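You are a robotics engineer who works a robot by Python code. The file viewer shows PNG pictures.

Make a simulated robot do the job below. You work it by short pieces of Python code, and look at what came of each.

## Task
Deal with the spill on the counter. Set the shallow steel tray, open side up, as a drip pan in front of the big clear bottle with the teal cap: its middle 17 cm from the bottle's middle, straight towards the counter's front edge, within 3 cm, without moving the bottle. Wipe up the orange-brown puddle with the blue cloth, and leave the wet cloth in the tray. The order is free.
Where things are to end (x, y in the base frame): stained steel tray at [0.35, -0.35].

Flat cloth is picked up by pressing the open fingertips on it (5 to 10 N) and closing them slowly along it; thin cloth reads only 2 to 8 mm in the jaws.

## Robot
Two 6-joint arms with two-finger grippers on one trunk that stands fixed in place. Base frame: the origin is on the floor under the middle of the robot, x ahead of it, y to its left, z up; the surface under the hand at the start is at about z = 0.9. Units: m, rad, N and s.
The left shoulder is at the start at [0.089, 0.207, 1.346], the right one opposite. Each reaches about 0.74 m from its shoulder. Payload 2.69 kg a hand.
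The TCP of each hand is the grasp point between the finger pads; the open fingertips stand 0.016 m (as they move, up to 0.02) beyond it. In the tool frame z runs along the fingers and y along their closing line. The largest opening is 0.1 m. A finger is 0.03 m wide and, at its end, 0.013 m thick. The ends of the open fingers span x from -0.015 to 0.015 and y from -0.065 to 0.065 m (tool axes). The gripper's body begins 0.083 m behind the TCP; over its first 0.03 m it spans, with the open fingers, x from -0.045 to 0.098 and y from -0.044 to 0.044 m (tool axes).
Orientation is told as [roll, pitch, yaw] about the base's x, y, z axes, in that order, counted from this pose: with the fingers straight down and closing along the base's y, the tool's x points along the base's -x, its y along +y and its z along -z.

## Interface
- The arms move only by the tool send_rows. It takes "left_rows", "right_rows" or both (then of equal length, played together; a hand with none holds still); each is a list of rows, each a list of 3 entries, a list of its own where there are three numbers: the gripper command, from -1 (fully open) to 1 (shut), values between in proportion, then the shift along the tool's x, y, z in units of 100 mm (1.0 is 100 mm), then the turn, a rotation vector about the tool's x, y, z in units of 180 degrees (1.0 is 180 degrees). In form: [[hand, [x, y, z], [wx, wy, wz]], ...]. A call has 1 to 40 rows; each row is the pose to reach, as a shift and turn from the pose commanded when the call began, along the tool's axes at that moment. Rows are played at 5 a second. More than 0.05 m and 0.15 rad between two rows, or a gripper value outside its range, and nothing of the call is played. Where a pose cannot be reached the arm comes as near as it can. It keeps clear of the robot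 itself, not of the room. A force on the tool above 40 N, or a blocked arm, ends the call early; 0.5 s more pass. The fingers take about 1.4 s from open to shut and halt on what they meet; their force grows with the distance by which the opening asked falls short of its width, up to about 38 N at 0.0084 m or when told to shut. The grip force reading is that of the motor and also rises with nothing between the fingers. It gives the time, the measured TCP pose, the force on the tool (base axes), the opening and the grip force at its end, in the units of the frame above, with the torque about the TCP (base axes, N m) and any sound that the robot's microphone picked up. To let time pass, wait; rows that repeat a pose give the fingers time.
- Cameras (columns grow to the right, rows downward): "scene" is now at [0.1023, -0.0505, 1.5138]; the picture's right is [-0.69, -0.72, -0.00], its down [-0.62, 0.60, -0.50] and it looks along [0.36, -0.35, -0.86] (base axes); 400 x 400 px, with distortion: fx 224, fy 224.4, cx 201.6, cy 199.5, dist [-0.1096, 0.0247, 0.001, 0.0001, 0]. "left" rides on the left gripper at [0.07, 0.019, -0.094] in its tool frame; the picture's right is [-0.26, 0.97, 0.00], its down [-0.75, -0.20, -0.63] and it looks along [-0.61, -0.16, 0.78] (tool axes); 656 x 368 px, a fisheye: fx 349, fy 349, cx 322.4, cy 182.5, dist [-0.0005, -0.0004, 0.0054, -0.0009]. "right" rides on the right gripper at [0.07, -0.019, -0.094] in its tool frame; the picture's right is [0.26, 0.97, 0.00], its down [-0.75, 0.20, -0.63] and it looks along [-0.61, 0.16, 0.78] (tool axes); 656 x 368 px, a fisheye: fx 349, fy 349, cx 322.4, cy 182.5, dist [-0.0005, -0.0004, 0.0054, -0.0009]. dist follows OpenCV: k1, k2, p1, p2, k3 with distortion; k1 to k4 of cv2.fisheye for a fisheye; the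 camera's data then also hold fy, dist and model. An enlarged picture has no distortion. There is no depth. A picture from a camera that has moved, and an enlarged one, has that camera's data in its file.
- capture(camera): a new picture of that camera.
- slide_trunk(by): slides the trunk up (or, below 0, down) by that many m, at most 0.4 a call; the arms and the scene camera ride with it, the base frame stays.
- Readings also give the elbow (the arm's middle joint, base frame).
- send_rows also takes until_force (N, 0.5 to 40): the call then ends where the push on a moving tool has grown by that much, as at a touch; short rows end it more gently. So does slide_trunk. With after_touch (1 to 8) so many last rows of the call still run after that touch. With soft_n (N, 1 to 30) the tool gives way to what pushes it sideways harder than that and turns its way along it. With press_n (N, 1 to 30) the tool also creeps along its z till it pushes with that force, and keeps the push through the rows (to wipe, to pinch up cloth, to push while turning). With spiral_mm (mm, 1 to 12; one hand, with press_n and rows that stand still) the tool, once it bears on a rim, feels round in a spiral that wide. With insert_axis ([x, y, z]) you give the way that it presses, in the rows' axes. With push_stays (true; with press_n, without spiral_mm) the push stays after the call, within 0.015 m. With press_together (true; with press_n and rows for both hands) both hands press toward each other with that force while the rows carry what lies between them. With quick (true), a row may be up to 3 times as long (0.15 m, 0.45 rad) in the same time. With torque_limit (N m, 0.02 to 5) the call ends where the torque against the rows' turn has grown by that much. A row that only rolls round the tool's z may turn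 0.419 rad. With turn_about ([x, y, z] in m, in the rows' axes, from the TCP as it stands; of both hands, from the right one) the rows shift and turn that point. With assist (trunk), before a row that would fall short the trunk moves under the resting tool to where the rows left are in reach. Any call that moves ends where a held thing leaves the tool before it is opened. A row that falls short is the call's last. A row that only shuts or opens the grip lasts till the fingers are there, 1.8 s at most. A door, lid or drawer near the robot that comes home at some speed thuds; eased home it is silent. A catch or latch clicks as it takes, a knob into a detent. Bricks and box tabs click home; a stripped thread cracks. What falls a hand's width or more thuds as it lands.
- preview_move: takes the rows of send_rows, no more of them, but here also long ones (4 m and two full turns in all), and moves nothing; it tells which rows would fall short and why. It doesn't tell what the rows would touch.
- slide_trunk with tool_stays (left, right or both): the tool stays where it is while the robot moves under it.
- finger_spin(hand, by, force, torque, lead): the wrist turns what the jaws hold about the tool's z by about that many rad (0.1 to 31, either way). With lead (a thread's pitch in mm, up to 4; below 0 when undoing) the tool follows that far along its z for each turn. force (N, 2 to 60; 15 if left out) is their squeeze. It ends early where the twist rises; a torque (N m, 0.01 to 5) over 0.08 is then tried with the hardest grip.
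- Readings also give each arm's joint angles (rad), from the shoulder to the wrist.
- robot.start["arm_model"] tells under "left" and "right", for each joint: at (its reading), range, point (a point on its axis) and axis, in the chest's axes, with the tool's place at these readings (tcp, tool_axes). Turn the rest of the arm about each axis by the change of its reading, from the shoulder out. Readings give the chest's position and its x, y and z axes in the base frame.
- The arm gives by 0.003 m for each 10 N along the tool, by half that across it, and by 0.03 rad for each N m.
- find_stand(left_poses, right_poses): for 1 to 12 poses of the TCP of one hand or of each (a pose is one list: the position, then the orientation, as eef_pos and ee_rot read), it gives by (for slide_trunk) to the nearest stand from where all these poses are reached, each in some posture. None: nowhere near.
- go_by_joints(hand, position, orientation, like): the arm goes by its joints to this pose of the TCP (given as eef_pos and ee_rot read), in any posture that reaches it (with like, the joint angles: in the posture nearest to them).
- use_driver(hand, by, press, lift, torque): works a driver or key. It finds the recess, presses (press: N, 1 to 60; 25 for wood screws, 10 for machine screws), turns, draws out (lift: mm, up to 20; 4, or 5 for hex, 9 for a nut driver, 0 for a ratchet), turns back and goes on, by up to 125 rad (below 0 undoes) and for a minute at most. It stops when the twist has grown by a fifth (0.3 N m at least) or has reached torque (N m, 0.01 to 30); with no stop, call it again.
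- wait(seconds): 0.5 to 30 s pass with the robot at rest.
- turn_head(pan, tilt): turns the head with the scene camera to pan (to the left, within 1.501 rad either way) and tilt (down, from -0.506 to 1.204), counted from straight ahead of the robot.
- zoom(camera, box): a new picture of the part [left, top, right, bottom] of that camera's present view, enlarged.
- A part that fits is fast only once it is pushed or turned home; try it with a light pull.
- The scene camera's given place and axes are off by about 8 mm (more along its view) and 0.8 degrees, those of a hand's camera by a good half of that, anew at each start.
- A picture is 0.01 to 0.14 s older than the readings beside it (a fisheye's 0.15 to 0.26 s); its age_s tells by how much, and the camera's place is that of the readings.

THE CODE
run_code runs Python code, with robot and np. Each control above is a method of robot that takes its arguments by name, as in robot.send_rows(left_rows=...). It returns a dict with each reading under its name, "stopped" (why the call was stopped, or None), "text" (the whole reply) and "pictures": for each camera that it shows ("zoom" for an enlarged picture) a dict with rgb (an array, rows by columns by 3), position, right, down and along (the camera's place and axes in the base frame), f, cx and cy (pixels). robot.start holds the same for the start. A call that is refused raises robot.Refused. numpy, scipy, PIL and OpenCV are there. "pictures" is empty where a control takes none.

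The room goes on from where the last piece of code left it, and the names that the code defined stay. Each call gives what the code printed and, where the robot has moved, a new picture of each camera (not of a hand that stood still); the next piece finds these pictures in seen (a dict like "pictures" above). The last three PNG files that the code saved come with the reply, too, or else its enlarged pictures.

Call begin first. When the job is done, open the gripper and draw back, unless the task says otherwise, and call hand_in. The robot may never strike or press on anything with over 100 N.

Request:
begin()

```text
The code runs in /workdir/runs/start0.
time_s: 0.0
left_eef_pos: [0.5218, -0.0674, 1.2008]
left_ee_rot: [0.0, 0.0, 0.001]
left_ft_force: [0.3, -0.1, 0.6]
left_ft_torque: [0.0, 0.02, 0.0]
left_grip_width: 0.1002
left_finger_force: 0.0
left_joint angles: [1.56, -0.103, 0.0, 0.56, -2.845, 1.984, -2.599]
left_elbow: [0.355, 0.0945, 1.3391]
right_eef_pos: [0.3339, -0.4339, 1.1606]
right_ee_rot: [-0.001, 0.001, 0.0]
right_ft_force: [-0.3, -1.1, -0.5]
right_ft_torque: [-0.02, 0.01, 0.03]
right_grip_width: 0.1
right_finger_force: 0.0
right_joint angles: [-0.138, 1.972, 0.0, 2.173, 1.834, -1.236, 0.543]
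right_elbow: [0.0991, -0.4791, 1.4365]
trunk travel left (down, up): [-0.886, 0.054]
chest position: [-0.0006, -0.0002, 1.3281]
chest axes: [[1.0, 0.0, -0.0002], [0.0, 1.0, 0.0002], [0.0002, -0.0002, 1.0]]
head pan, tilt: [-0.768, 1.042]
at 0 s; pictures: scene, right, left
```

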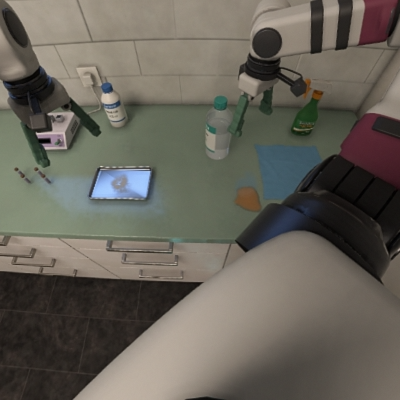

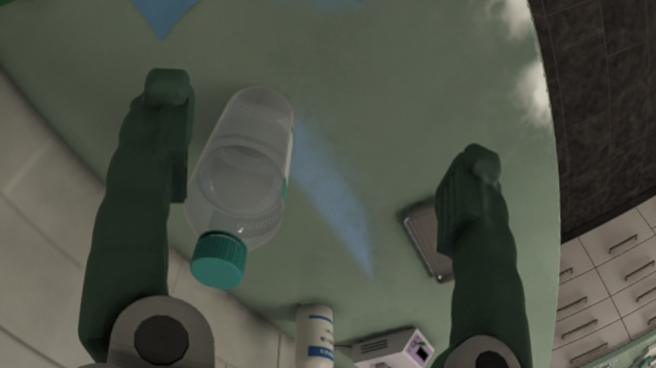

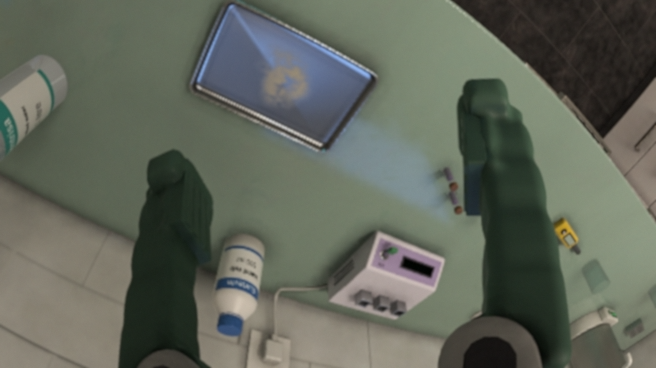

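```python
import numpy as np, cv2
from PIL import Image
print(robot.start.keys())
for k,v in robot.start['pictures'].items():
    print(k,{a:b for a,b in v.items() if a!='rgb'})
print(robot.start['arm_model'])
print(robot.start['text'])
z1=robot.zoom(camera='scene',box=[180,80,330,230])
z2=robot.zoom(camera='scene',box=[50,80,200,230])
for z in (z1,z2):
    print({a:b for a,b in z['pictures']['zoom'].items() if a!='rgb'},z['pictures']['zoom']['rgb'].shape)
```

```text
dict_keys(['stopped', 'text', 'time_s', 'left_eef_pos', 'left_ee_rot', 'left_ft_force', 'left_ft_torque', 'left_grip_width', 'left_finger_force', 'left_joint angles', 'left_elbow', 'right_eef_pos', 'right_ee_rot', 'right_ft_force', 'right_ft_torque', 'right_grip_width', 'right_finger_force', 'right_joint angles', 'right_elbow', 'trunk travel left (down, up)', 'chest position', 'chest axes', 'head pan, tilt', 'pictures', 'arm_model'])
scene {'position': array([ 0.1023, -0.0505,  1.5138]), 'right': array([-6.942e-01, -7.198e-01, -1.000e-04]), 'down': array([-0.6216,  0.5996, -0.5041]), 'along': array([ 0.3629, -0.3499, -0.8636]), 'f': 224.0, 'cx': 201.6, 'cy': 199.5, 'fy': 224.4, 'dist': array([-1.096e-01,  2.470e-02,  1.000e-03,  1.000e-04,  0.000e+00]), 'model': 'radial', 'age_s': 0.04}
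right {'position': array([ 0.2647, -0.4524,  1.2556]), 'right': array([-0.2594,  0.9658, -0.0012]), 'down': array([0.7508, 0.2025, 0.6287]), 'along': array([ 0.6074,  0.1622, -0.7776]), 'f': 349.0, 'cx': 322.4, 'cy': 182.5, 'fy': 349.0, 'dist': array([-0.0005, -0.0004,  0.0054, -0.0009]), 'model': 'fisheye', 'age_s': 0.219}
left {'position': array([ 0.453 , -0.0477,  1.2967]), 'right': array([ 0.257 ,  0.9664, -0.0021]), 'down': array([ 0.7508, -0.1984,  0.6301]), 'along': array([ 0.6085, -0.1634, -0.7766]), 'f': 349.0, 'cx': 322.4, 'cy': 182.5, 'fy': 349.0, 'dist': array([-0.0005, -0.0004,  0.0054, -0.0009]), 'model': 'fisheye', 'age_s': 0.203}
{'left': {'at': [1.5612, -0.1028, 0.0, 0.55955, -2.84419, 1.98392, -2.59932], 'range': [[-1.15192, 2.96706], [-0.40143, 2.56563], [0.0, 0.0], [0.03491, 2.51327], [-2.86234, 2.86234], [-2.00713, 2.00713], [-3.00197, 3.00197]], 'point': [[0.0698, 0.1483, 0.0], [0.0888, 0.207, 0.018], [0.1682, 0.1749, 0.0073], [0.3537, 0.0919, 0.0086], [0.426, 0.0578, 0.0148], [0.5222, -0.0665, 0.0791], [0.5223, -0.0665, 0.0241]], 'axis': [[0.0, -0.9554, -0.2953], [0.0095, -0.2953, 0.9554], [0.0, 0.0, 0.0], [-0.3919, -0.8801, -0.2681], [-0.7847, 0.4719, -0.402], [0.5154, 0.8569, -0.0002], [-0.0003, 0.0005, 1.0]], 'slides': [False, False, False, False, False, False, False], 'tcp': [0.5223, -0.0666, -0.1259], 'tool_axes': [[-1.0, -0.0008, -0.0003], [-0.0008, 1.0, -0.0005], [0.0003, -0.0005, -1.0]]}, 'right': {'at': [-0.13788, 1.97187, 0.0, 2.17293, 1.83504, -1.23569, 0.54332], 'range': [[-1.15192, 2.96706], [-0.40143, 2.56563], [0.0, 0.0], [0.03491, 2.51327], [-2.86234, 2.86234], [-2.00713, 2.00713], [-3.00197, 3.00197]], 'point': [[0.0698, -0.1477, 0.0001], [0.0672, -0.2119, 0.0003], [0.0684, -0.2914, 0.0339], [0.0984, -0.4779, 0.1088], [0.1751, -0.4627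, 0.0908], [0.3339, -0.4333, 0.0382], [0.3339, -0.4333, -0.0168]], 'axis': [[0.0, -0.9553, 0.2957], [-0.9905, 0.0407, 0.1312], [0.0, 0.0, 0.0], [0.1366, 0.3877, 0.9116], [0.8085, 0.4881, -0.3288], [0.5169, -0.856, 0.0002], [0.0001, -0.0002, -1.0]], 'slides': [False, False, False, False, False, False, False], 'tcp': [0.3339, -0.4333, -0.1668], 'tool_axes': [[-1.0, 0.0001, -0.0001], [0.0001, 1.0, -0.0002], [0.0001, -0.0002, -1.0]]}}
time_s: 0.0
left_eef_pos: [0.5218, -0.0674, 1.2008]
left_ee_rot: [0.0, 0.0, 0.001]
left_ft_force: [0.3, -0.1, 0.6]
left_ft_torque: [0.0, 0.02, 0.0]
left_grip_width: 0.1002
left_finger_force: 0.0
left_joint angles: [1.56, -0.103, 0.0, 0.56, -2.845, 1.984, -2.599]
left_elbow: [0.355, 0.0945, 1.3391]
right_eef_pos: [0.3339, -0.4339, 1.1606]
right_ee_rot: [-0.001, 0.001, 0.0]
right_ft_force: [-0.3, -1.1, -0.5]
right_ft_torque: [-0.02, 0.01, 0.03]
right_grip_width: 0.1
right_finger_force: 0.0
right_joint angles: [-0.138, 1.972, 0.0, 2.173, 1.834, -1.236, 0.543]
right_elbow: [0.0991, -0.4791, 1.4365]
trunk travel left (down, up): [-0.886, 0.054]
chest position: [-0.0006, -0.0002, 1.3281]
chest axes: [[1.0, 0.0, -0.0002], [0.0, 1.0, 0.0002], [0.0002, -0.0002, 1.0]]
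head pan, tilt: [-0.768, 1.042]
{'position': array([ 0.1023, -0.0505,  1.5138]), 'right': array([-6.942e-01, -7.198e-01, -1.000e-04]), 'down': array([-0.6216,  0.5996, -0.5041]), 'along': array([ 0.3629, -0.3499, -0.8636]), 'f': 560.9, 'cx': 56.0, 'cy': 320.4, 'age_s': 0.04} (400, 400, 3)
{'position': array([ 0.1023, -0.0505,  1.5138]), 'right': array([-6.942e-01, -7.198e-01, -1.000e-04]), 'down': array([-0.6216,  0.5996, -0.5041]), 'along': array([ 0.3629, -0.3499, -0.8636]), 'f': 550.0, 'cx': 403.8, 'cy': 319.8, 'age_s': 0.04} (400, 400, 3)
at 0 s; pictures: 002_zoom.png, 003_zoom.png
```

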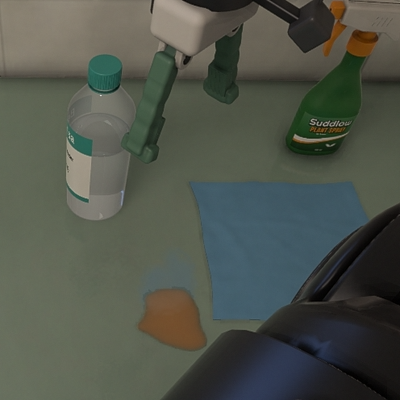

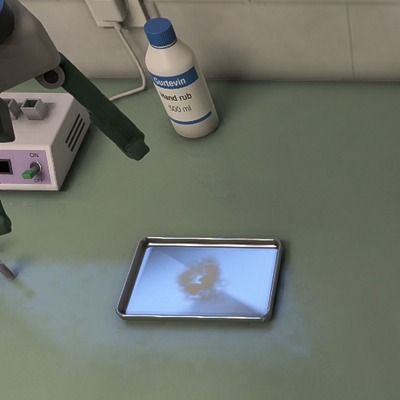

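```python
from scipy.spatial.transform import Rotation as Rot
def ray(p,u,v):
    m=p.get('model')
    if m is None or 'dist' not in p:
        x=(u-p['cx'])/p['f']; y=(v-p['cy'])/p.get('fy',p['f'])
    else:
        K=np.array([[p['f'],0,p['cx']],[0,p['fy'],p['cy']],[0,0,1.]])
        pt=np.array([[[u,v]]],float)
        if m=='fisheye': x,y=cv2.fisheye.undistortPoints(pt,K,np.array(p['dist'],float))[0,0]
        else: x,y=cv2.undistortPointsIter(pt,K,np.array(p['dist'],float),None,None,(3,100,1e-9))[0,0]
    d=x*np.array(p['right'])+y*np.array(p['down'])+np.array(p['along'])
    return np.array(p['position']),d/np.linalg.norm(d)
def bp(p,u,v,z=0.9):
    o,d=ray(p,u,v); return o+d*(z-o[2])/d[2]
def proj(p,P):
    P=np.atleast_2d(np.array(P,float))-p['position']
    c=np.stack([P@p['right'],P@p['down'],P@p['along']],1)
    m=p.get('model')
    if m is None or 'dist' not in p:
        return np.stack([p['f']*c[:,0]/c[:,2]+p['cx'],p.get('fy',p['f'])*c[:,1]/c[:,2]+p['cy']],1)
    K=np.array([[p['f'],0,p['cx']],[0,p['fy'],p['cy']],[0,0,1.]])
    if m=='fisheye':
        r=np.hypot(c[:,0],c[:,1]); th=np.arctan2(r,c[:,2]); k=p['dist']
        td=th*(1+k[0]*th**2+k[1]*th**4+k[2]*th**6+k[3]*th**8)
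        s=td/np.maximum(r,1e-9)
        return np.stack([p['f']*c[:,0]*s+p['cx'],p['fy']*c[:,1]*s+p['cy']],1)
    return cv2.projectPoints(c.reshape(-1,1,3),np.zeros(3),np.zeros(3),K,np.array(p['dist'],float))[0][:,0]
def tri(*rs):
    A=np.zeros((3,3));b=np.zeros(3)
    for o,d in rs:
        M=np.eye(3)-np.outer(d,d);A+=M;b+=M@o
    P=np.linalg.solve(A,b)
    return P,[float(np.linalg.norm(np.cross(P-o,d))) for o,d in rs]
np.set_printoptions(precision=4,suppress=True)
S=robot.start['pictures']
Z1=z1['pictures']['zoom'];Z2=z2['pictures']['zoom']
print('tray',[bp(Z2,u,v,0.915) for u,v in [(140,238),(284,239),(272,321),(115,319)]])
print('tray L',[bp(S['left'],u,v,0.915) for u,v in [(229,0),(380,75),(325,152),(187,89)]])
print('bottle base',bp(Z1,98,200),bp(S['right'],262,115))
print('cap',tri(ray(Z1,104,66),ray(S['right'],217,270)))
print('puddle',[bp(Z1,u,v) for u,v in [(146,293),(187,289),(206,345),(190,350),(139,328)]])
print('cloth',[bp(Z1,u,v) for u,v in [(190,182),(353,182),(214,319)]])
print('edge',[bp(S['scene'],u,v) for u,v in [(5,232),(100,237),(230,241)]])
print('wall',[bp(S['scene'],u,v) for u,v in [(10,110),(150,104),(300,108)]])
print('spray',bp(Z1,313,138))
print('handrub',bp(Z2,195,122))
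def topview(p,c=(0.35,-0.35),half=0.45,n=900,z=0.9,ang=-np.pi/4):
    # up in picture = direction ang
    up=np.array([np.cos(ang),np.sin(ang)]); rt=np.array([up[1],-up[0]])
    a=(np.arange(n)-n/2)*2*half/n
    U,V=np.meshgrid(a,a)
    P=np.stack([c[0]+U*rt[0]-V*up[0],c[1]+U*rt[1]-V*up[1],np.full_like(U,z)],-1).reshape(-1,3)
    uv=proj(p,P).reshape(n,n,2).astype(np.float32)
    ok=((P-p['position'])@p['along']>0.02).reshape(n,n)
    im=cv2.remap(p['rgb'],uv[...,0],uv[...,1],cv2.INTER_CUBIC)
    im[~ok]=0
    return im
Image.fromarray(topview(S['scene'])).save('top.png')
```

```text
tray [array([ 0.7009, -0.1218,  0.915 ]), array([ 0.5615, -0.2638,  0.915 ]), array([ 0.4679, -0.1725,  0.915 ]), array([ 0.6078, -0.0316,  0.915 ])]
tray L [array([ 0.4814, -0.1603,  0.915 ]), array([ 0.6134, -0.0217,  0.915 ]), array([ 0.7029, -0.1114,  0.915 ]), array([ 0.5658, -0.2514,  0.915 ])]
bottle base [ 0.4634 -0.4832  0.9   ] [ 0.4637 -0.4717  0.9   ]
cap (array([ 0.4642, -0.4733,  1.1198]), [0.0011304486014897667, 0.0011304486014900269])
puddle [array([ 0.3085, -0.4124,  0.9   ]), array([ 0.2754, -0.4558,  0.9   ]), array([ 0.2062, -0.4081,  0.9   ]), array([ 0.2155, -0.3885,  0.9   ]), array([ 0.2798, -0.3666,  0.9   ])]
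cloth [array([ 0.3933, -0.6067,  0.9   ]), array([ 0.2258, -0.7803,  0.9   ]), array([ 0.2225, -0.4449,  0.9   ])]
edge [array([0.7071, 0.2305, 0.9   ]), array([0.4768, 0.0062, 0.9   ]), array([ 0.2042, -0.2622,  0.9   ])]
wall [array([1.3352, 0.0102, 0.9   ]), array([ 0.865 , -0.4722,  0.9   ]), array([ 0.3949, -0.9333,  0.9   ])]
spray [ 0.3189 -0.8178  0.9   ]
handrub [ 0.867  -0.3134  0.9   ]
at 0 s; pictures: top.png
```

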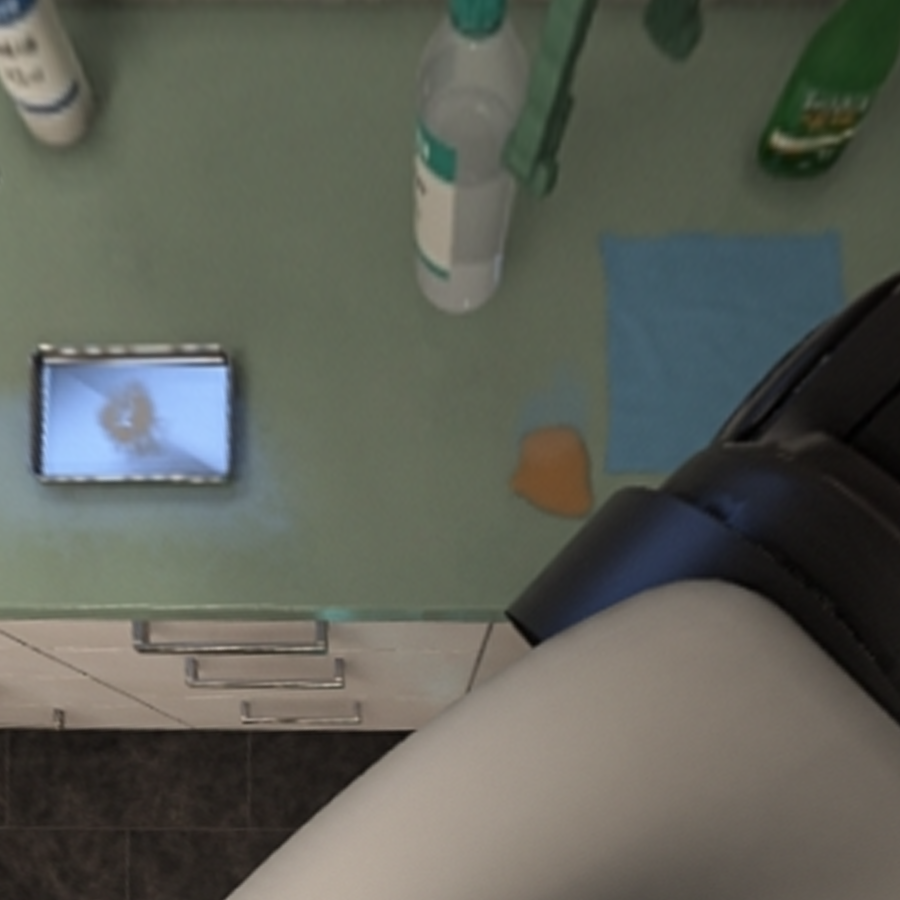

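```python
R0=np.diag([-1.,1,-1])
def Rm(rpy): return Rot.from_euler('xyz',rpy).as_matrix()@R0
def rpy_of(R): return Rot.from_matrix(R@R0.T).as_euler('xyz')
last=dict(robot.start)
cmd={h:[np.array(last[h+'_eef_pos']),Rm(last[h+'_ee_rot'])] for h in ('left','right')}
grip={'left':-1.,'right':-1.}
def upd(r):
    for k,v in r.items():
        if k!='pictures': last[k]=v
    return r
def sync(h):
    cmd[h]=[np.array(last[h+'_eef_pos']),Rm(last[h+'_ee_rot'])]
def mkrows(h,wps,step=0.03,astep=0.12):
    # wps: list of (pos,R,grip[,n])
    p0,Rr0=cmd[h]; rows=[]; p,R,g=p0,Rr0,grip[h]
    for w in wps:
        P=np.array(w[0],float) if w[0] is not None else p
        Q=w[1] if w[1] is not None else R
        G=w[2] if w[2] is not None else g
        rv=Rot.from_matrix(R.T@Q).as_rotvec()
        n=w[3] if len(w)>3 else max(1,int(np.ceil(np.linalg.norm(P-p)/step)),int(np.ceil(np.linalg.norm(rv)/astep)))
        for i in range(1,n+1):
            t=i/n; pi=p+(P-p)*t; Ri=R@Rot.from_rotvec(rv*t).as_matrix()
            rows.append([float(g+(G-g)*t),[float(x) for x in Rr0.T@(pi-p0)*10],[float(x) for x in Rot.from_matrix(Rr0.T@Ri).as_rotvec()/np.pi]])
        p,R,g=P,Q,G
    return rows,p,R,g
def st(h,r=None):
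    r=r or last
    print(h,'t',r['time_s'],'pos',r[h+'_eef_pos'],'rot',r[h+'_ee_rot'],'F',r[h+'_ft_force'],'T',r[h+'_ft_torque'],'w',r[h+'_grip_width'],'gf',r[h+'_finger_force'],'\n   q',r[h+'_joint angles'],'elb',r[h+'_elbow'],'chest z',r['chest position'][2],'stop',r['stopped'])
def mv(h,wps,step=0.03,astep=0.12,verbose=False,**kw):
    rows,p,R,g=mkrows(h,wps,step,astep)
    r=upd(robot.send_rows(**{h+'_rows':rows},**kw))
    grip[h]=g
    if r['stopped'] or kw.get('press_n') or kw.get('soft_n') or np.linalg.norm(np.array(r[h+'_eef_pos'])-p)>0.006: 
        sync(h)
    else: cmd[h]=[p,R]
    st(h)
    if verbose or r['stopped']: print(r['text'])
    return r
def pv(h,wps,step=0.03,astep=0.12):
    rows,p,R,g=mkrows(h,wps,step,astep)
    r=robot.preview_move(**{h+'_rows':rows}); print(r['text']); return r
def yawR(d,roll=0,pitch=0): return Rm([np.radians(roll),np.radians(pitch),np.radians(d)])
pv('right',[([0.2,-0.5,1.16],yawR(-45),None)])
for name,h,poses in [('cloth','right',[[0.224,-0.612,0.91,0,0,-0.785],[0.255,-0.41,0.91,0,0,-0.785],[0.255,-0.41,1.15,0,0,-0.785]]),
 ('tray short R','right',[[0.515,-0.215,0.91,0,0,-0.785],[0.28,-0.42,0.91,0,0,-0.785]]),
 ('tray front R','right',[[0.545,-0.095,0.91,0,0,0.785],[0.305,-0.305,0.91,0,0,0.785]]),
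 ('tray mid R','right',[[0.588,-0.142,0.93,0,0,0],[0.588,-0.142,1.12,0,0,0]]),
 ('tray front L','left',[[0.545,-0.095,0.91,0,0,0.785],[0.305,-0.305,0.91,0,0,0.785]]),
 ('tray front L2','left',[[0.545,-0.095,0.91,0,0,-2.356],[0.305,-0.305,0.91,0,0,-2.356]])]:
    r=robot.find_stand(**{h+'_poses':poses}); print(name,r['text'])
```

```text
right hand would fall short: row 1, 2, 3, 4, 5, 6, 7 (row 1: the arm can't take that pose from this posture; short by 0.021 m and 0.105 rad; no clear posture reaches the last pose from here; with assist the robot looks for a place from which the rows are in reach)
cloth by: None
tray short R by: -0.1
tray front R by: None
tray mid R by: None
tray front L by: None
tray front L2 by: None
at 0 s; pictures: scene
```

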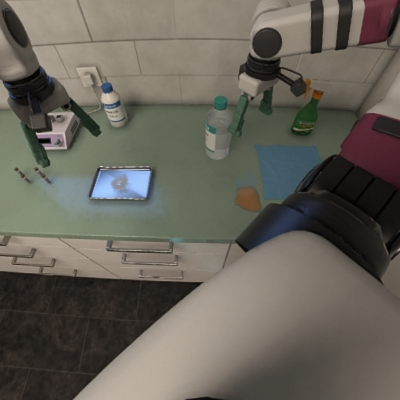

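```python
from scipy.optimize import least_squares
AM=robot.start['arm_model']
def fk(h,q,cz=1.3281,full=False):
    m=AM[h]; R=np.eye(3); t=np.zeros(3); pts=[]
    for i in range(7):
        p=np.array(m['point'][i]); a=np.array(m['axis'][i]); 
        pts.append(R@p+t)
        if np.linalg.norm(a)<0.5: continue
        Ri=Rot.from_rotvec(a/np.linalg.norm(a)*(q[i]-m['at'][i])).as_matrix()
        t=t+R@(p-Ri@p); R=R@Ri
    c=np.array([-0.0006,-0.0002,cz])
    P=R@np.array(m['tcp'])+t+c; Q=R@np.array(m['tool_axes']).T
    if full: return P,Q,np.array(pts)+c
    return P,Q
idx=[0,1,3,4,5,6]
def ik(h,P,Q,cz,q0):
    rg=np.array(AM[h]['range'])[idx]
    def f(x):
        q=np.zeros(7);q[idx]=x;p,R=fk(h,q,cz)
        return np.r_[p-P,0.2*Rot.from_matrix(Q.T@R).as_rotvec()]
    s=least_squares(f,np.clip(np.array(q0)[idx],rg[:,0]+1e-3,rg[:,1]-1e-3),bounds=(rg[:,0],rg[:,1]),max_nfev=60)
    q=np.zeros(7);q[idx]=s.x
    return q,np.linalg.norm(s.fun)
def ikall(h,P,Q,cz,n=14,seed=0):
    rng=np.random.default_rng(seed); rg=np.array(AM[h]['range']); out=[]
    for i in range(n):
        q0=np.array(AM[h]['at']) if i==0 else rng.uniform(rg[:,0],rg[:,1])
        q,e=ik(h,np.array(P),Q,cz,q0)
        if e<1e-3 and not any(np.abs(q-o).max()<0.05 for o in out): out.append(q)
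    return out
print(fk('right',last['right_joint angles']))
q0=AM['right']['at']
for name,P in [('cloth',[0.224,-0.612,0.91]),('puddle',[0.255,-0.41,0.91]),('target',[0.35,-0.35,0.91]),('trayR',[0.515,-0.215,0.91]),('trayF',[0.545,-0.095,0.91]),('trayM',[0.588,-0.142,0.91])]:
    for cz in (1.38,1.328,1.25,1.17,1.1):
        q,e=ik('right',np.array(P),yawR(0),cz,q0)
        print(name,cz,q.round(2),round(e,4),fk('right',q,cz,True)[2][3].round(2))
```

```text
(array([ 0.3333, -0.4337,  1.1613]), array([[-1.    , -0.0006,  0.0002],
       [-0.0006,  1.    , -0.0013],
       [-0.0002, -0.0013, -1.    ]]))
cloth 1.38 [-0.13  0.96  0.    1.11  1.06 -1.2  -0.44] 0.0 [ 0.06 -0.45  1.21]
cloth 1.328 [-0.27  1.12  0.    1.36  1.19 -1.23 -0.29] 0.0 [ 0.04 -0.47  1.2 ]
cloth 1.25 [-0.5   1.47  0.    1.58  1.51 -1.09 -0.15] 0.0 [ 0.03 -0.5   1.22]
cloth 1.17 [-1.01  2.13  0.    1.47  2.46 -0.74 -0.57] 0.011 [ 0.13 -0.47  1.28]
cloth 1.1 [-0.78  2.09  0.    1.28  2.41 -1.14 -0.58] 0.035 [ 0.12 -0.47  1.21]
puddle 1.38 [-0.28  0.54  0.    1.89  0.53 -1.58  0.08] 0.0 [ 0.01 -0.36  1.14]
puddle 1.328 [-0.31  0.69  0.    2.09  0.67 -1.68  0.23] 0.0 [ 0.01 -0.39  1.11]
puddle 1.25 [-0.38  1.09  0.    2.34  1.   -1.6   0.55] 0.0 [ 0.01 -0.47  1.12]
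puddle 1.17 [-0.55  1.86  0.    2.44  1.35 -1.05  0.84] 0.0151 [ 0.08 -0.49  1.24]
puddle 1.1 [-0.25  2.    0.    2.41  1.74 -1.22  0.76] 0.0407 [ 0.1  -0.48  1.21]
target 1.38 [ 0.05  0.3   0.    1.68  0.3  -1.72  0.05] 0.0 [ 0.11 -0.3   1.11]
target 1.328 [ 0.05  0.36  0.    1.88  0.38 -1.91  0.13] 0.0 [ 0.11 -0.31  1.06]
target 1.25 [ 0.04  0.63  0.    2.16  0.77 -2.01  0.41] 0.016 [ 0.11 -0.38  1.02]
target 1.17 [ 0.13  0.98  0.    2.34  1.22 -2.01  0.76] 0.0131 [ 0.13 -0.45  1.01]
target 1.1 [ 0.3   1.2   0.    2.38  1.54 -2.01  0.94] 0.0034 [ 0.15 -0.48  1.01]
trayR 1.38 [ 0.69  0.02  0.    0.78  0.09 -1.43  0.16] 0.0 [ 0.28 -0.19  1.17]
trayR 1.328 [ 0.65  0.03  0.    1.06  0.08 -1.69  0.17] 0.0 [ 0.27 -0.2   1.12]
trayR 1.25 [ 0.69  0.05  0.    1.32  0.12 -1.98  0.2 ] 0.0 [ 0.28 -0.2   1.05]
trayR 1.17 [ 0.82  0.09  0.    1.3   0.14 -2.01  0.22] 0.0471 [ 0.31 -0.2   0.99]
trayR 1.1 [ 1.39  0.2   0.    0.42  0.31 -2.01  0.17] 0.0728 [ 0.37 -0.19  1.08]
trayF 1.38 [ 1.01 -0.16  0.    0.2   0.04 -1.1   0.37] 0.0135 [ 0.32 -0.12  1.24]
trayF 1.328 [ 0.96 -0.16  0.    0.52  0.02 -1.42  0.37] 0.0 [ 0.31 -0.12  1.18]
trayF 1.25 [ 0.91 -0.17  0.    0.93  0.   -1.79  0.37] 0.0 [ 0.3  -0.13  1.09]
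trayF 1.17 [ 1.02 -0.14  0.    1.06  0.05 -2.01  0.4 ] 0.0088 [ 0.32 -0.13  1.03]
trayF 1.1 [ 1.34 -0.06  0.    0.69  0.21 -2.01  0.44] 0.0362 [ 0.36 -0.12  1.05]
trayM 1.38 [ 1.01 -0.07  0.    0.22  0.09 -1.06  0.27] 0.0353 [ 0.33 -0.15  1.24]
trayM 1.328 [ 1.1  -0.05  0.    0.23  0.13 -1.21  0.27] 0.0172 [ 0.34 -0.14  1.22]
trayM 1.25 [ 1.13 -0.02  0.    0.48  0.16 -1.55  0.29] 0.0 [ 0.35 -0.15  1.15]
trayM 1.17 [ 1.14  0.01  0.    0.81  0.18 -1.88  0.32] 0.0 [ 0.35 -0.16  1.07]
trayM 1.1 [ 1.28  0.05  0.    0.79  0.24 -2.01  0.34] 0.0065 [ 0.36 -0.16  1.04]
at 0 s; pictures: none, as the robot has not moved
```

```python
for name,P in [('cloth',[0.224,-0.612]),('puddle',[0.255,-0.41]),('target',[0.35,-0.35]),('trayR',[0.515,-0.215]),('trayM',[0.588,-0.142])]:
    for z in (0.91,1.0,1.08,1.15):
        out=[]
        for yaw in (-90,-45,0,45,90):
            r=robot.find_stand(right_poses=[P+[z,0,0,float(np.radians(yaw))]])
            out.append(r['text'].replace('by: ',''))
        print(name,z,out)
```

```text
cloth 0.91 ['-0.1', '-0.1', '-0.1', '-0.1', '-0.1']
cloth 1.0 ['0.0', '0.0', '0.0', '0.0', '0.0']
cloth 1.08 ['None', 'None', 'None', 'None', 'None']
cloth 1.15 ['None', 'None', 'None', 'None', 'None']
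puddle 0.91 ['0.0', '0.0', '0.0', '0.0', '0.0']
puddle 1.0 ['0.0', '0.0', '0.0', '0.0', '0.0']
puddle 1.08 ['None', 'None', 'None', 'None', 'None']
puddle 1.15 ['-0.3', '-0.3', '-0.3', '-0.3', '-0.3']
target 0.91 ['0.0', '0.0', '0.0', '0.0', '0.0']
target 1.0 ['0.0', '0.0', '0.0', '0.0', '0.0']
target 1.08 ['0.0', '0.0', '0.0', '0.0', '0.0']
target 1.15 ['0.0', '-0.1', 'None', '0.0', '0.0']
trayR 0.91 ['-0.1', '-0.1', '0.0', '-0.1', '-0.1']
trayR 1.0 ['0.0', '0.0', 'None', '0.0', '0.0']
trayR 1.08 ['None', 'None', 'None', 'None', 'None']
trayR 1.15 ['None', 'None', 'None', 'None', 'None']
trayM 0.91 ['None', 'None', 'None', 'None', 'None']
trayM 1.0 ['None', 'None', 'None', 'None', 'None']
trayM 1.08 ['None', 'None', 'None', 'None', 'None']
trayM 1.15 ['None', 'None', 'None', 'None', 'None']
at 0 s; pictures: scene
```

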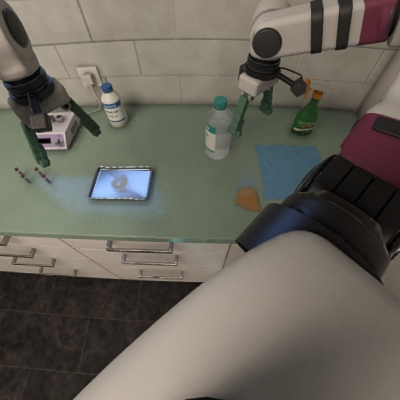

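```python
r=upd(robot.slide_trunk(by=0.05)); print(r['text']); sync('left'); sync('right')
def chk(h,wps,cz=None,step=0.03,pr=True):
    cz=cz or last['chest position'][2]
    rows,_,_,_=mkrows(h,wps,step)
    p0,Rr0=cmd[h]; q=np.array(last[h+'_joint angles']); worst=0
    for i,(g,s,w) in enumerate(rows):
        P=p0+Rr0@np.array(s)/10; Q=Rr0@Rot.from_rotvec(np.array(w)*np.pi).as_matrix()
        q,e=ik(h,P,Q,cz,q); worst=max(worst,e)
        if pr: print(i+1,P.round(3),q.round(2),round(e,4),'elb',fk(h,q,cz,True)[2][3].round(2))
    return worst
w=[([0.33,-0.40,1.12],yawR(0),None),([0.28,-0.43,1.05],yawR(-45),None)]
chk('right',w); pv('right',w);
```

```text
time_s: 1.2
left_eef_pos: [0.5229, -0.068, 1.2508]
left_ee_rot: [0.0, 0.0, 0.001]
left_ft_force: [1.3, 1.1, -0.2]
left_ft_torque: [-0.02, 0.02, 0.03]
left_grip_width: 0.1002
left_finger_force: 0.0
left_joint angles: [1.564, -0.103, 0.0, 0.559, -2.843, 1.984, -2.599]
left_elbow: [0.3547, 0.0844, 1.3879]
right_eef_pos: [0.3358, -0.4346, 1.2099]
right_ee_rot: [0.001, 0.001, 0.0]
right_ft_force: [-0.3, -0.1, 0.5]
right_ft_torque: [0.02, 0.0, -0.02]
right_grip_width: 0.1
right_finger_force: 0.0
right_joint angles: [-0.136, 1.974, 0.0, 2.169, 1.84, -1.237, 0.541]
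right_elbow: [0.1009, -0.4797, 1.4882]
trunk travel left (down, up): [-0.936, 0.004]
chest position: [0.002, -0.0002, 1.377]
chest axes: [[1.0, 0.0, -0.0006], [0.0, 1.0, 0.0006], [0.0006, -0.0006, 1.0]]
head pan, tilt: [-0.768, 1.042]
1 [ 0.334 -0.426  1.187] [-0.01  1.68  0.    2.22  1.65 -1.49  0.64] 0.0 elb [ 0.1  -0.5   1.41]
2 [ 0.333 -0.417  1.165] [ 0.    1.52  0.    2.25  1.54 -1.6   0.68] 0.0 elb [ 0.1  -0.5   1.36]
3 [ 0.331 -0.409  1.142] [ 0.01  1.37  0.    2.27  1.42 -1.71  0.7 ] 0.0 elb [ 0.1  -0.49  1.32]
4 [ 0.33 -0.4   1.12] [ 0.01  1.21  0.    2.28  1.3  -1.81  0.69] 0.0 elb [ 0.1  -0.48  1.28]
5 [ 0.323 -0.404  1.11 ] [-0.04  1.22  0.    2.29  1.27 -1.77  0.78] 0.0 elb [ 0.09 -0.48  1.28]
6 [ 0.316 -0.409  1.1  ] [-0.09  1.22  0.    2.28  1.25 -1.73  0.87] 0.0 elb [ 0.08 -0.48  1.28]
7 [ 0.309 -0.413  1.09 ] [-0.14  1.22  0.    2.28  1.22 -1.69  0.96] 0.0 elb [ 0.07 -0.48  1.28]
8 [ 0.301 -0.417  1.08 ] [-0.18  1.21  0.    2.27  1.19 -1.66  1.05] 0.0 elb [ 0.06 -0.48  1.27]
9 [ 0.294 -0.421  1.07 ] [-0.23  1.2   0.    2.27  1.16 -1.63  1.14] 0.0 elb [ 0.05 -0.48  1.27]
10 [ 0.287 -0.426  1.06 ] [-0.26  1.19  0.    2.26  1.13 -1.6   1.22] 0.0 elb [ 0.04 -0.48  1.27]
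11 [ 0.28 -0.43  1.05] [-0.3   1.17  0.    2.24  1.1  -1.57  1.31] 0.0 elb [ 0.04 -0.48  1.27]
every row is in reach
at 1 s; pictures: scene, right, left
```

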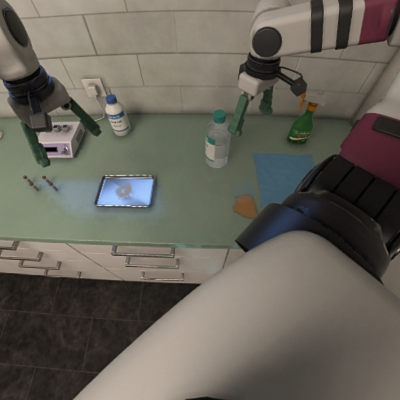

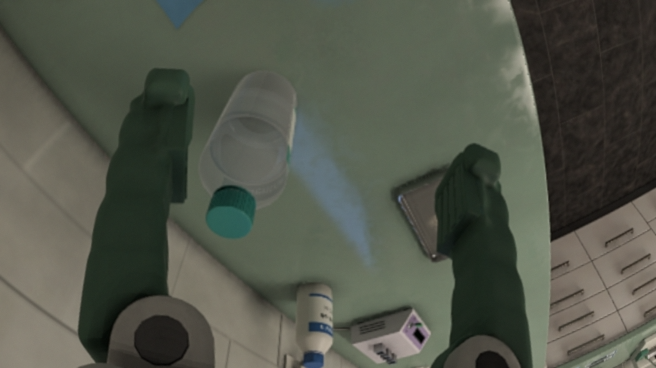

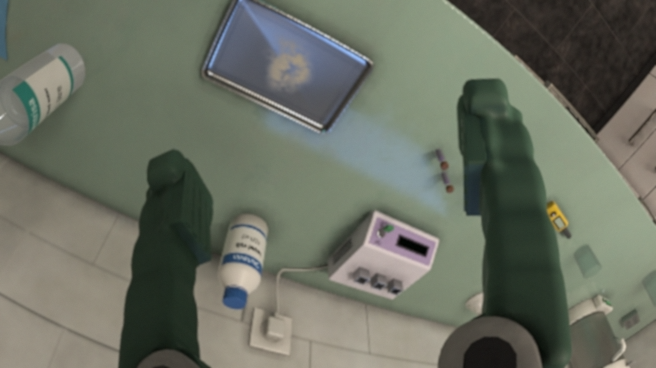

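```python
S2=dict(seen)
w=[([0.32,-0.40,1.12],yawR(0),None),([0.27,-0.40,1.07],yawR(-45),None),([0.23,-0.42,1.04],yawR(-80,0,0),None)]
print(chk('right',w,pr=False)); r=pv('right',w)
if 'every row' in r['text']: mv('right',w)
```

```text
4.092325072196109e-10
every row is in reach
right t 5.0 pos [0.2269, -0.419, 1.0414] rot [0.003, 0.003, -1.401] F [0.7, 0.9, -0.7] T [-0.02, 0.0, 0.06] w 0.1 gf 0.0 
   q [-0.583, 1.288, 0.0, 2.377, 1.019, -1.339, 2.014] elb [-0.0022, -0.4853, 1.311] chest z 1.3781 stop None
at 5 s; pictures: scene, right
```

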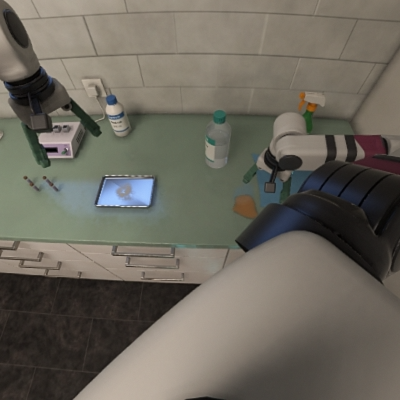

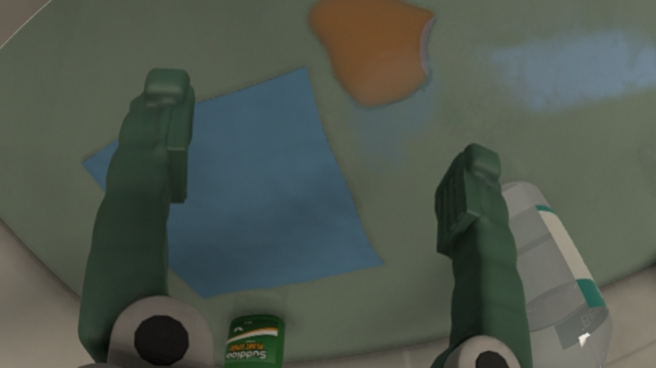

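```python
A=dict(seen)
p=A['right']
print('cloth',[bp(p,u,v) for u,v in [(308,67),(383,264),(206,298),(83,160)]])
print('puddle',[bp(p,u,v) for u,v in [(309,18),(330,60),(365,107),(428,75),(436,15)]])
print('corner',bp(A['scene'],355,122))
print('tri cloth corner',tri(ray(p,383,264),ray(Z1,190,182)),tri(ray(p,308,67),ray(Z1,214,319)),tri(ray(p,206,298),ray(Z1,353,182)))
def grid(im,c,half,ang=-np.pi/4,stp=0.05):
    im=im.copy(); n=im.shape[0]
    up=np.array([np.cos(ang),np.sin(ang)]); rt=np.array([up[1],-up[0]])
    def px(x,y):
        d=np.array([x,y])-c; return (int(round(n/2+d@rt*n/2/half)),int(round(n/2-d@up*n/2/half)))
    for x in np.arange(-0.2,1.0,stp):
        for y in np.arange(-1.0,0.4,stp):
            u=px(x,y)
            if 0<=u[0]<n and 0<=u[1]<n:
                cv2.circle(im,u,2,(255,255,0),-1)
                if abs(x*10-round(x*10))<1e-6 and abs(y*10-round(y*10))<1e-6: cv2.putText(im,f'{x:.1f},{y:.1f}',(u[0]+3,u[1]-3),0,0.4,(255,255,255),1)
    return im
c=np.array([0.27,-0.5])
Image.fromarray(grid(topview(p,c,0.3,800),c,0.3)).save('top.png')
Image.fromarray(grid(topview(A['scene'],c,0.3,800),c,0.3)).save('top2.png')
```

```text
cloth [array([ 0.224 , -0.4334,  0.9   ]), array([ 0.3848, -0.6009,  0.9   ]), array([ 0.2184, -0.7621,  0.9   ]), array([ 0.0545, -0.5935,  0.9   ])]
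puddle [array([ 0.2103, -0.4005,  0.9   ]), array([ 0.2358, -0.4223,  0.9   ]), array([ 0.2752, -0.4447,  0.9   ]), array([ 0.3045, -0.4007,  0.9   ]), array([ 0.2858, -0.3594,  0.9   ])]
corner [ 0.1855 -1.1268  0.9   ]
tri cloth corner (array([ 0.4056, -0.6292,  0.8742]), [0.00067545698932206, 0.0006754569893221175]) (array([ 0.2178, -0.4219,  0.935 ]), [0.0022110892136033003, 0.0022110892136032977]) (array([ 0.2248, -0.8001,  0.8807]), [0.004910840163485039, 0.0049108401634852805])
at 5 s; pictures: top.png, top2.png
```

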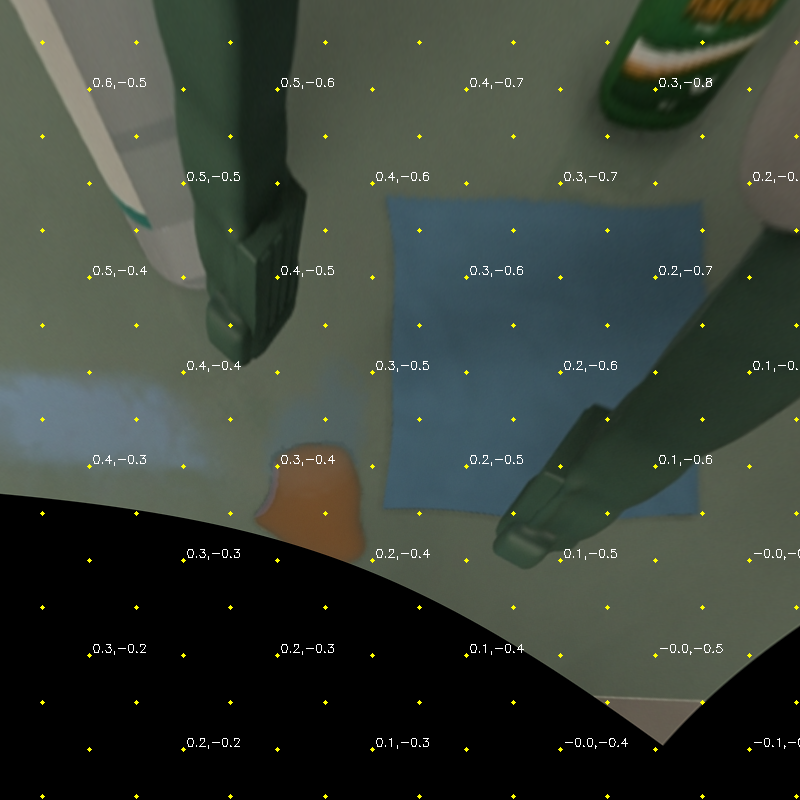

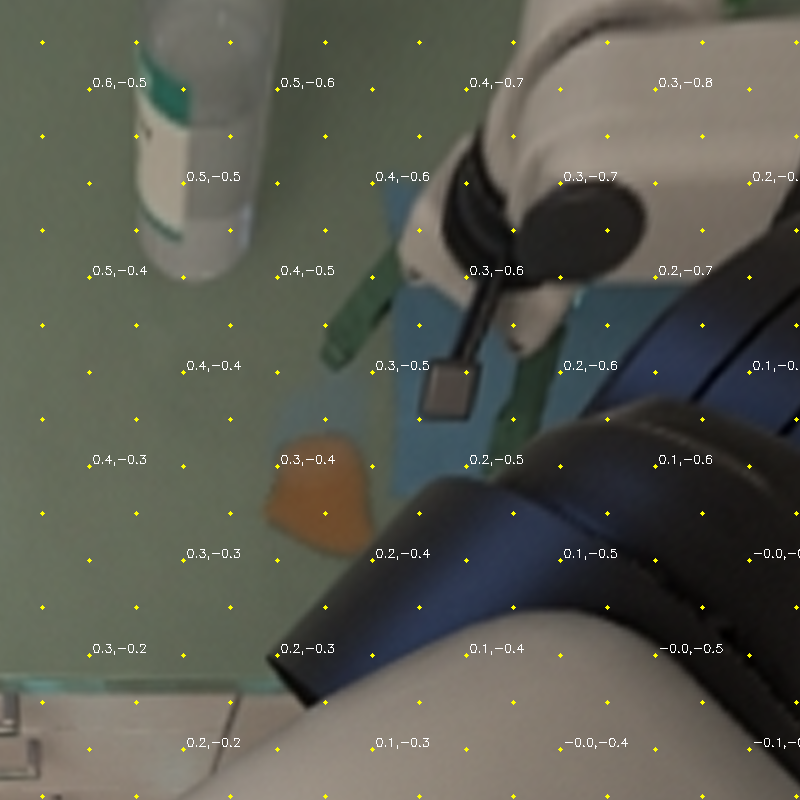

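```python
w=[([0.30,-0.36,1.05],yawR(-45),None),([0.40,-0.26,1.04],yawR(35),None)]
print(chk('right',w,pr=False)); r=pv('right',w)
if 'every row' in r['text']: mv('right',w)
```

```text
0.0469918238218889
right hand would fall short: row 6, 7, 8, 9, 10, 11, 12, 13, 14, 15, 16, 17, 18 (row 6: joint 5 at its end (1 is at the shoulder); short by 0.006 m and 0.035 rad; no clear posture reaches the last pose from here; it does with the tool turned by [0.262, -0.052, 0.0] rad about the base axes; with assist the robot looks for a place from which the rows are in reach)
at 5 s; pictures: scene
```

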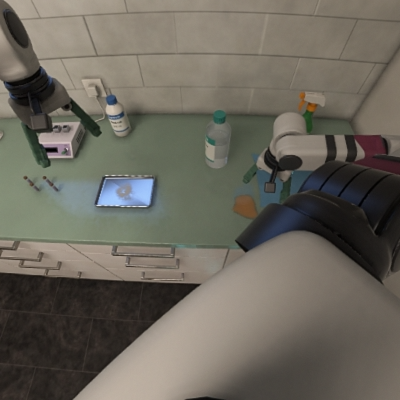

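```python
UP=np.array([0.70,-0.714,0]);UP/=np.linalg.norm(UP); RT=np.array([UP[1],-UP[0],0]); T0=np.array([0.347,-0.352,0])
def C(r,u,z): return T0+r*RT+u*UP+np.array([0,0,z])
def toC(P): P=np.array(P)[:2]-T0[:2]; return np.array([P@RT[:2],P@UP[:2]])
print(RT,toC([0.588,-0.142]),toC([0.255,-0.397]),toC([0.2205,-0.5975]),toC([0.464,-0.475]))
qn=np.array([-0.28,0.54,0,1.89,0.53,-1.58,0.8])
def zrange(r,u,Q,cz=1.378):
    ok=[];q=qn
    for z in np.arange(0.9,1.2,0.02):
        q,e=ik('right',C(r,u,z),Q,cz,q)
        if e<5e-4: ok.append(round(z,2))
    return (min(ok),max(ok)) if ok else None
for u in (0.06,0,-0.06):
    print(u,[(r,zrange(r,u,yawR(-45))) for r in (-0.32,-0.24,-0.16,-0.08,0,0.1,0.2,0.27)])
```

```text
[-0.7141 -0.7001  0.    ] [-0.3191  0.0188] [ 0.0972 -0.0323] [0.2622 0.0867] [0.0026 0.1697]
0.06 [(-0.32, (np.float64(1.16), np.float64(1.18))), (-0.24, (np.float64(0.96), np.float64(1.1))), (-0.16, (np.float64(0.9), np.float64(1.04))), (-0.08, (np.float64(0.9), np.float64(1.0))), (0, (np.float64(0.9), np.float64(1.02))), (0.1, (np.float64(0.9), np.float64(1.14))), (0.2, (np.float64(0.9), np.float64(1.06))), (0.27, (np.float64(0.9), np.float64(1.04)))]
0 [(-0.32, (np.float64(1.0), np.float64(1.14))), (-0.24, (np.float64(0.9), np.float64(1.04))), (-0.16, (np.float64(0.9), np.float64(1.0))), (-0.08, (np.float64(0.9), np.float64(0.98))), (0, (np.float64(0.9), np.float64(0.98))), (0.1, (np.float64(0.9), np.float64(1.1))), (0.2, (np.float64(0.9), np.float64(1.02))), (0.27, (np.float64(0.9), np.float64(1.0)))]
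-0.06 [(-0.32, (np.float64(0.94), np.float64(1.08))), (-0.24, (np.float64(0.9), np.float64(1.02))), (-0.16, (np.float64(0.9), np.float64(0.98))), (-0.08, (np.float64(0.9), np.float64(0.96))), (0, (np.float64(0.9), np.float64(0.96))), (0.1, (np.float64(0.9), np.float64(1.04))), (0.2, (np.float64(0.9), np.float64(1.02))), (0.27, (np.float64(0.9), np.float64(0.98)))]
at 5 s; pictures: none, as the robot has not moved
```

```python
def tilt(Q,deg,dirdeg):
    # lean the fingers' direction outward towards azimuth dirdeg
    a=np.radians(dirdeg); ax=np.array([np.sin(a),-np.cos(a),0])
    return Rot.from_rotvec(ax*np.radians(deg)).as_matrix()@Q
print(tilt(yawR(0),20,0)[:,2])
w=[(C(0.05,0,1.01),tilt(yawR(-40),10,-20),None),(C(-0.17,0.02,1.02),tilt(yawR(30),8,0),None)]
print(chk('right',w,pr=False)); r=pv('right',w)
if 'every row' in r['text']: mv('right',w)
```

```text
[ 0.342   0.     -0.9397]
1.7326053912978836e-08
every row is in reach
right t 9.0 pos [0.4803, -0.2459, 1.021] rot [-0.073, -0.122, 0.528] F [-1.0, -0.6, 1.5] T [0.03, 0.0, -0.02] w 0.1 gf 0.0 
   q [0.456, 0.068, 0.0, 1.642, 0.079, -1.936, -0.382] elb [0.225, -0.2189, 1.1352] chest z 1.3781 stop None
at 9 s; pictures: scene, right
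```

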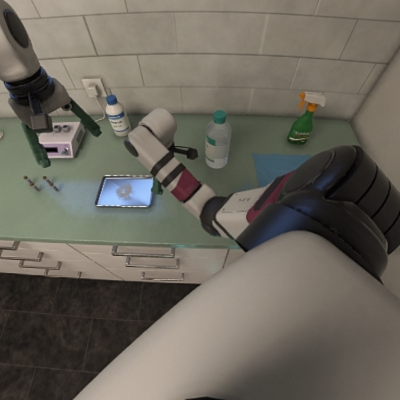

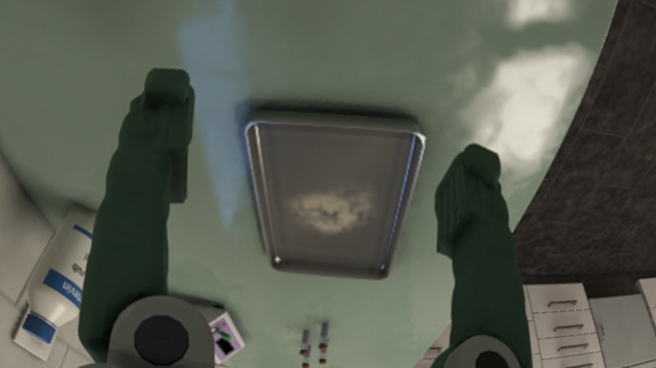

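```python
B=dict(seen)
zr=robot.zoom(camera='right',box=[225,85,445,305])['pictures']['zoom']
zl=robot.zoom(camera='left',box=[190,0,390,150])['pictures']['zoom']
for z in (zr,zl): print({a:b for a,b in z.items() if a!='rgb'},z['rgb'].shape)
Image.fromarray(cv2.resize(zr['rgb'],None,fx=2,fy=2,interpolation=cv2.INTER_CUBIC)).save('a.png')
Image.fromarray(cv2.resize(zl['rgb'],None,fx=2,fy=2,interpolation=cv2.INTER_CUBIC)).save('b.png')
```

```text
{'position': array([ 0.4174, -0.2965,  1.1065]), 'right': array([-0.6991,  0.7077, -0.1025]), 'down': array([0.4543, 0.5503, 0.7005]), 'along': array([ 0.5521,  0.4433, -0.7061]), 'f': 960.9, 'cx': 287.5, 'cy': 287.9, 'age_s': 0.216} (656, 656, 3)
{'position': array([ 0.4522, -0.0488,  1.3462]), 'right': array([ 0.2576,  0.9662, -0.0003]), 'down': array([ 0.7515, -0.2001,  0.6286]), 'along': array([ 0.6073, -0.1621, -0.7777]), 'f': 994.8, 'cx': 440.3, 'cy': 678.1, 'age_s': 0.2} (656, 656, 3)
at 9 s; pictures: a.png, b.png
```

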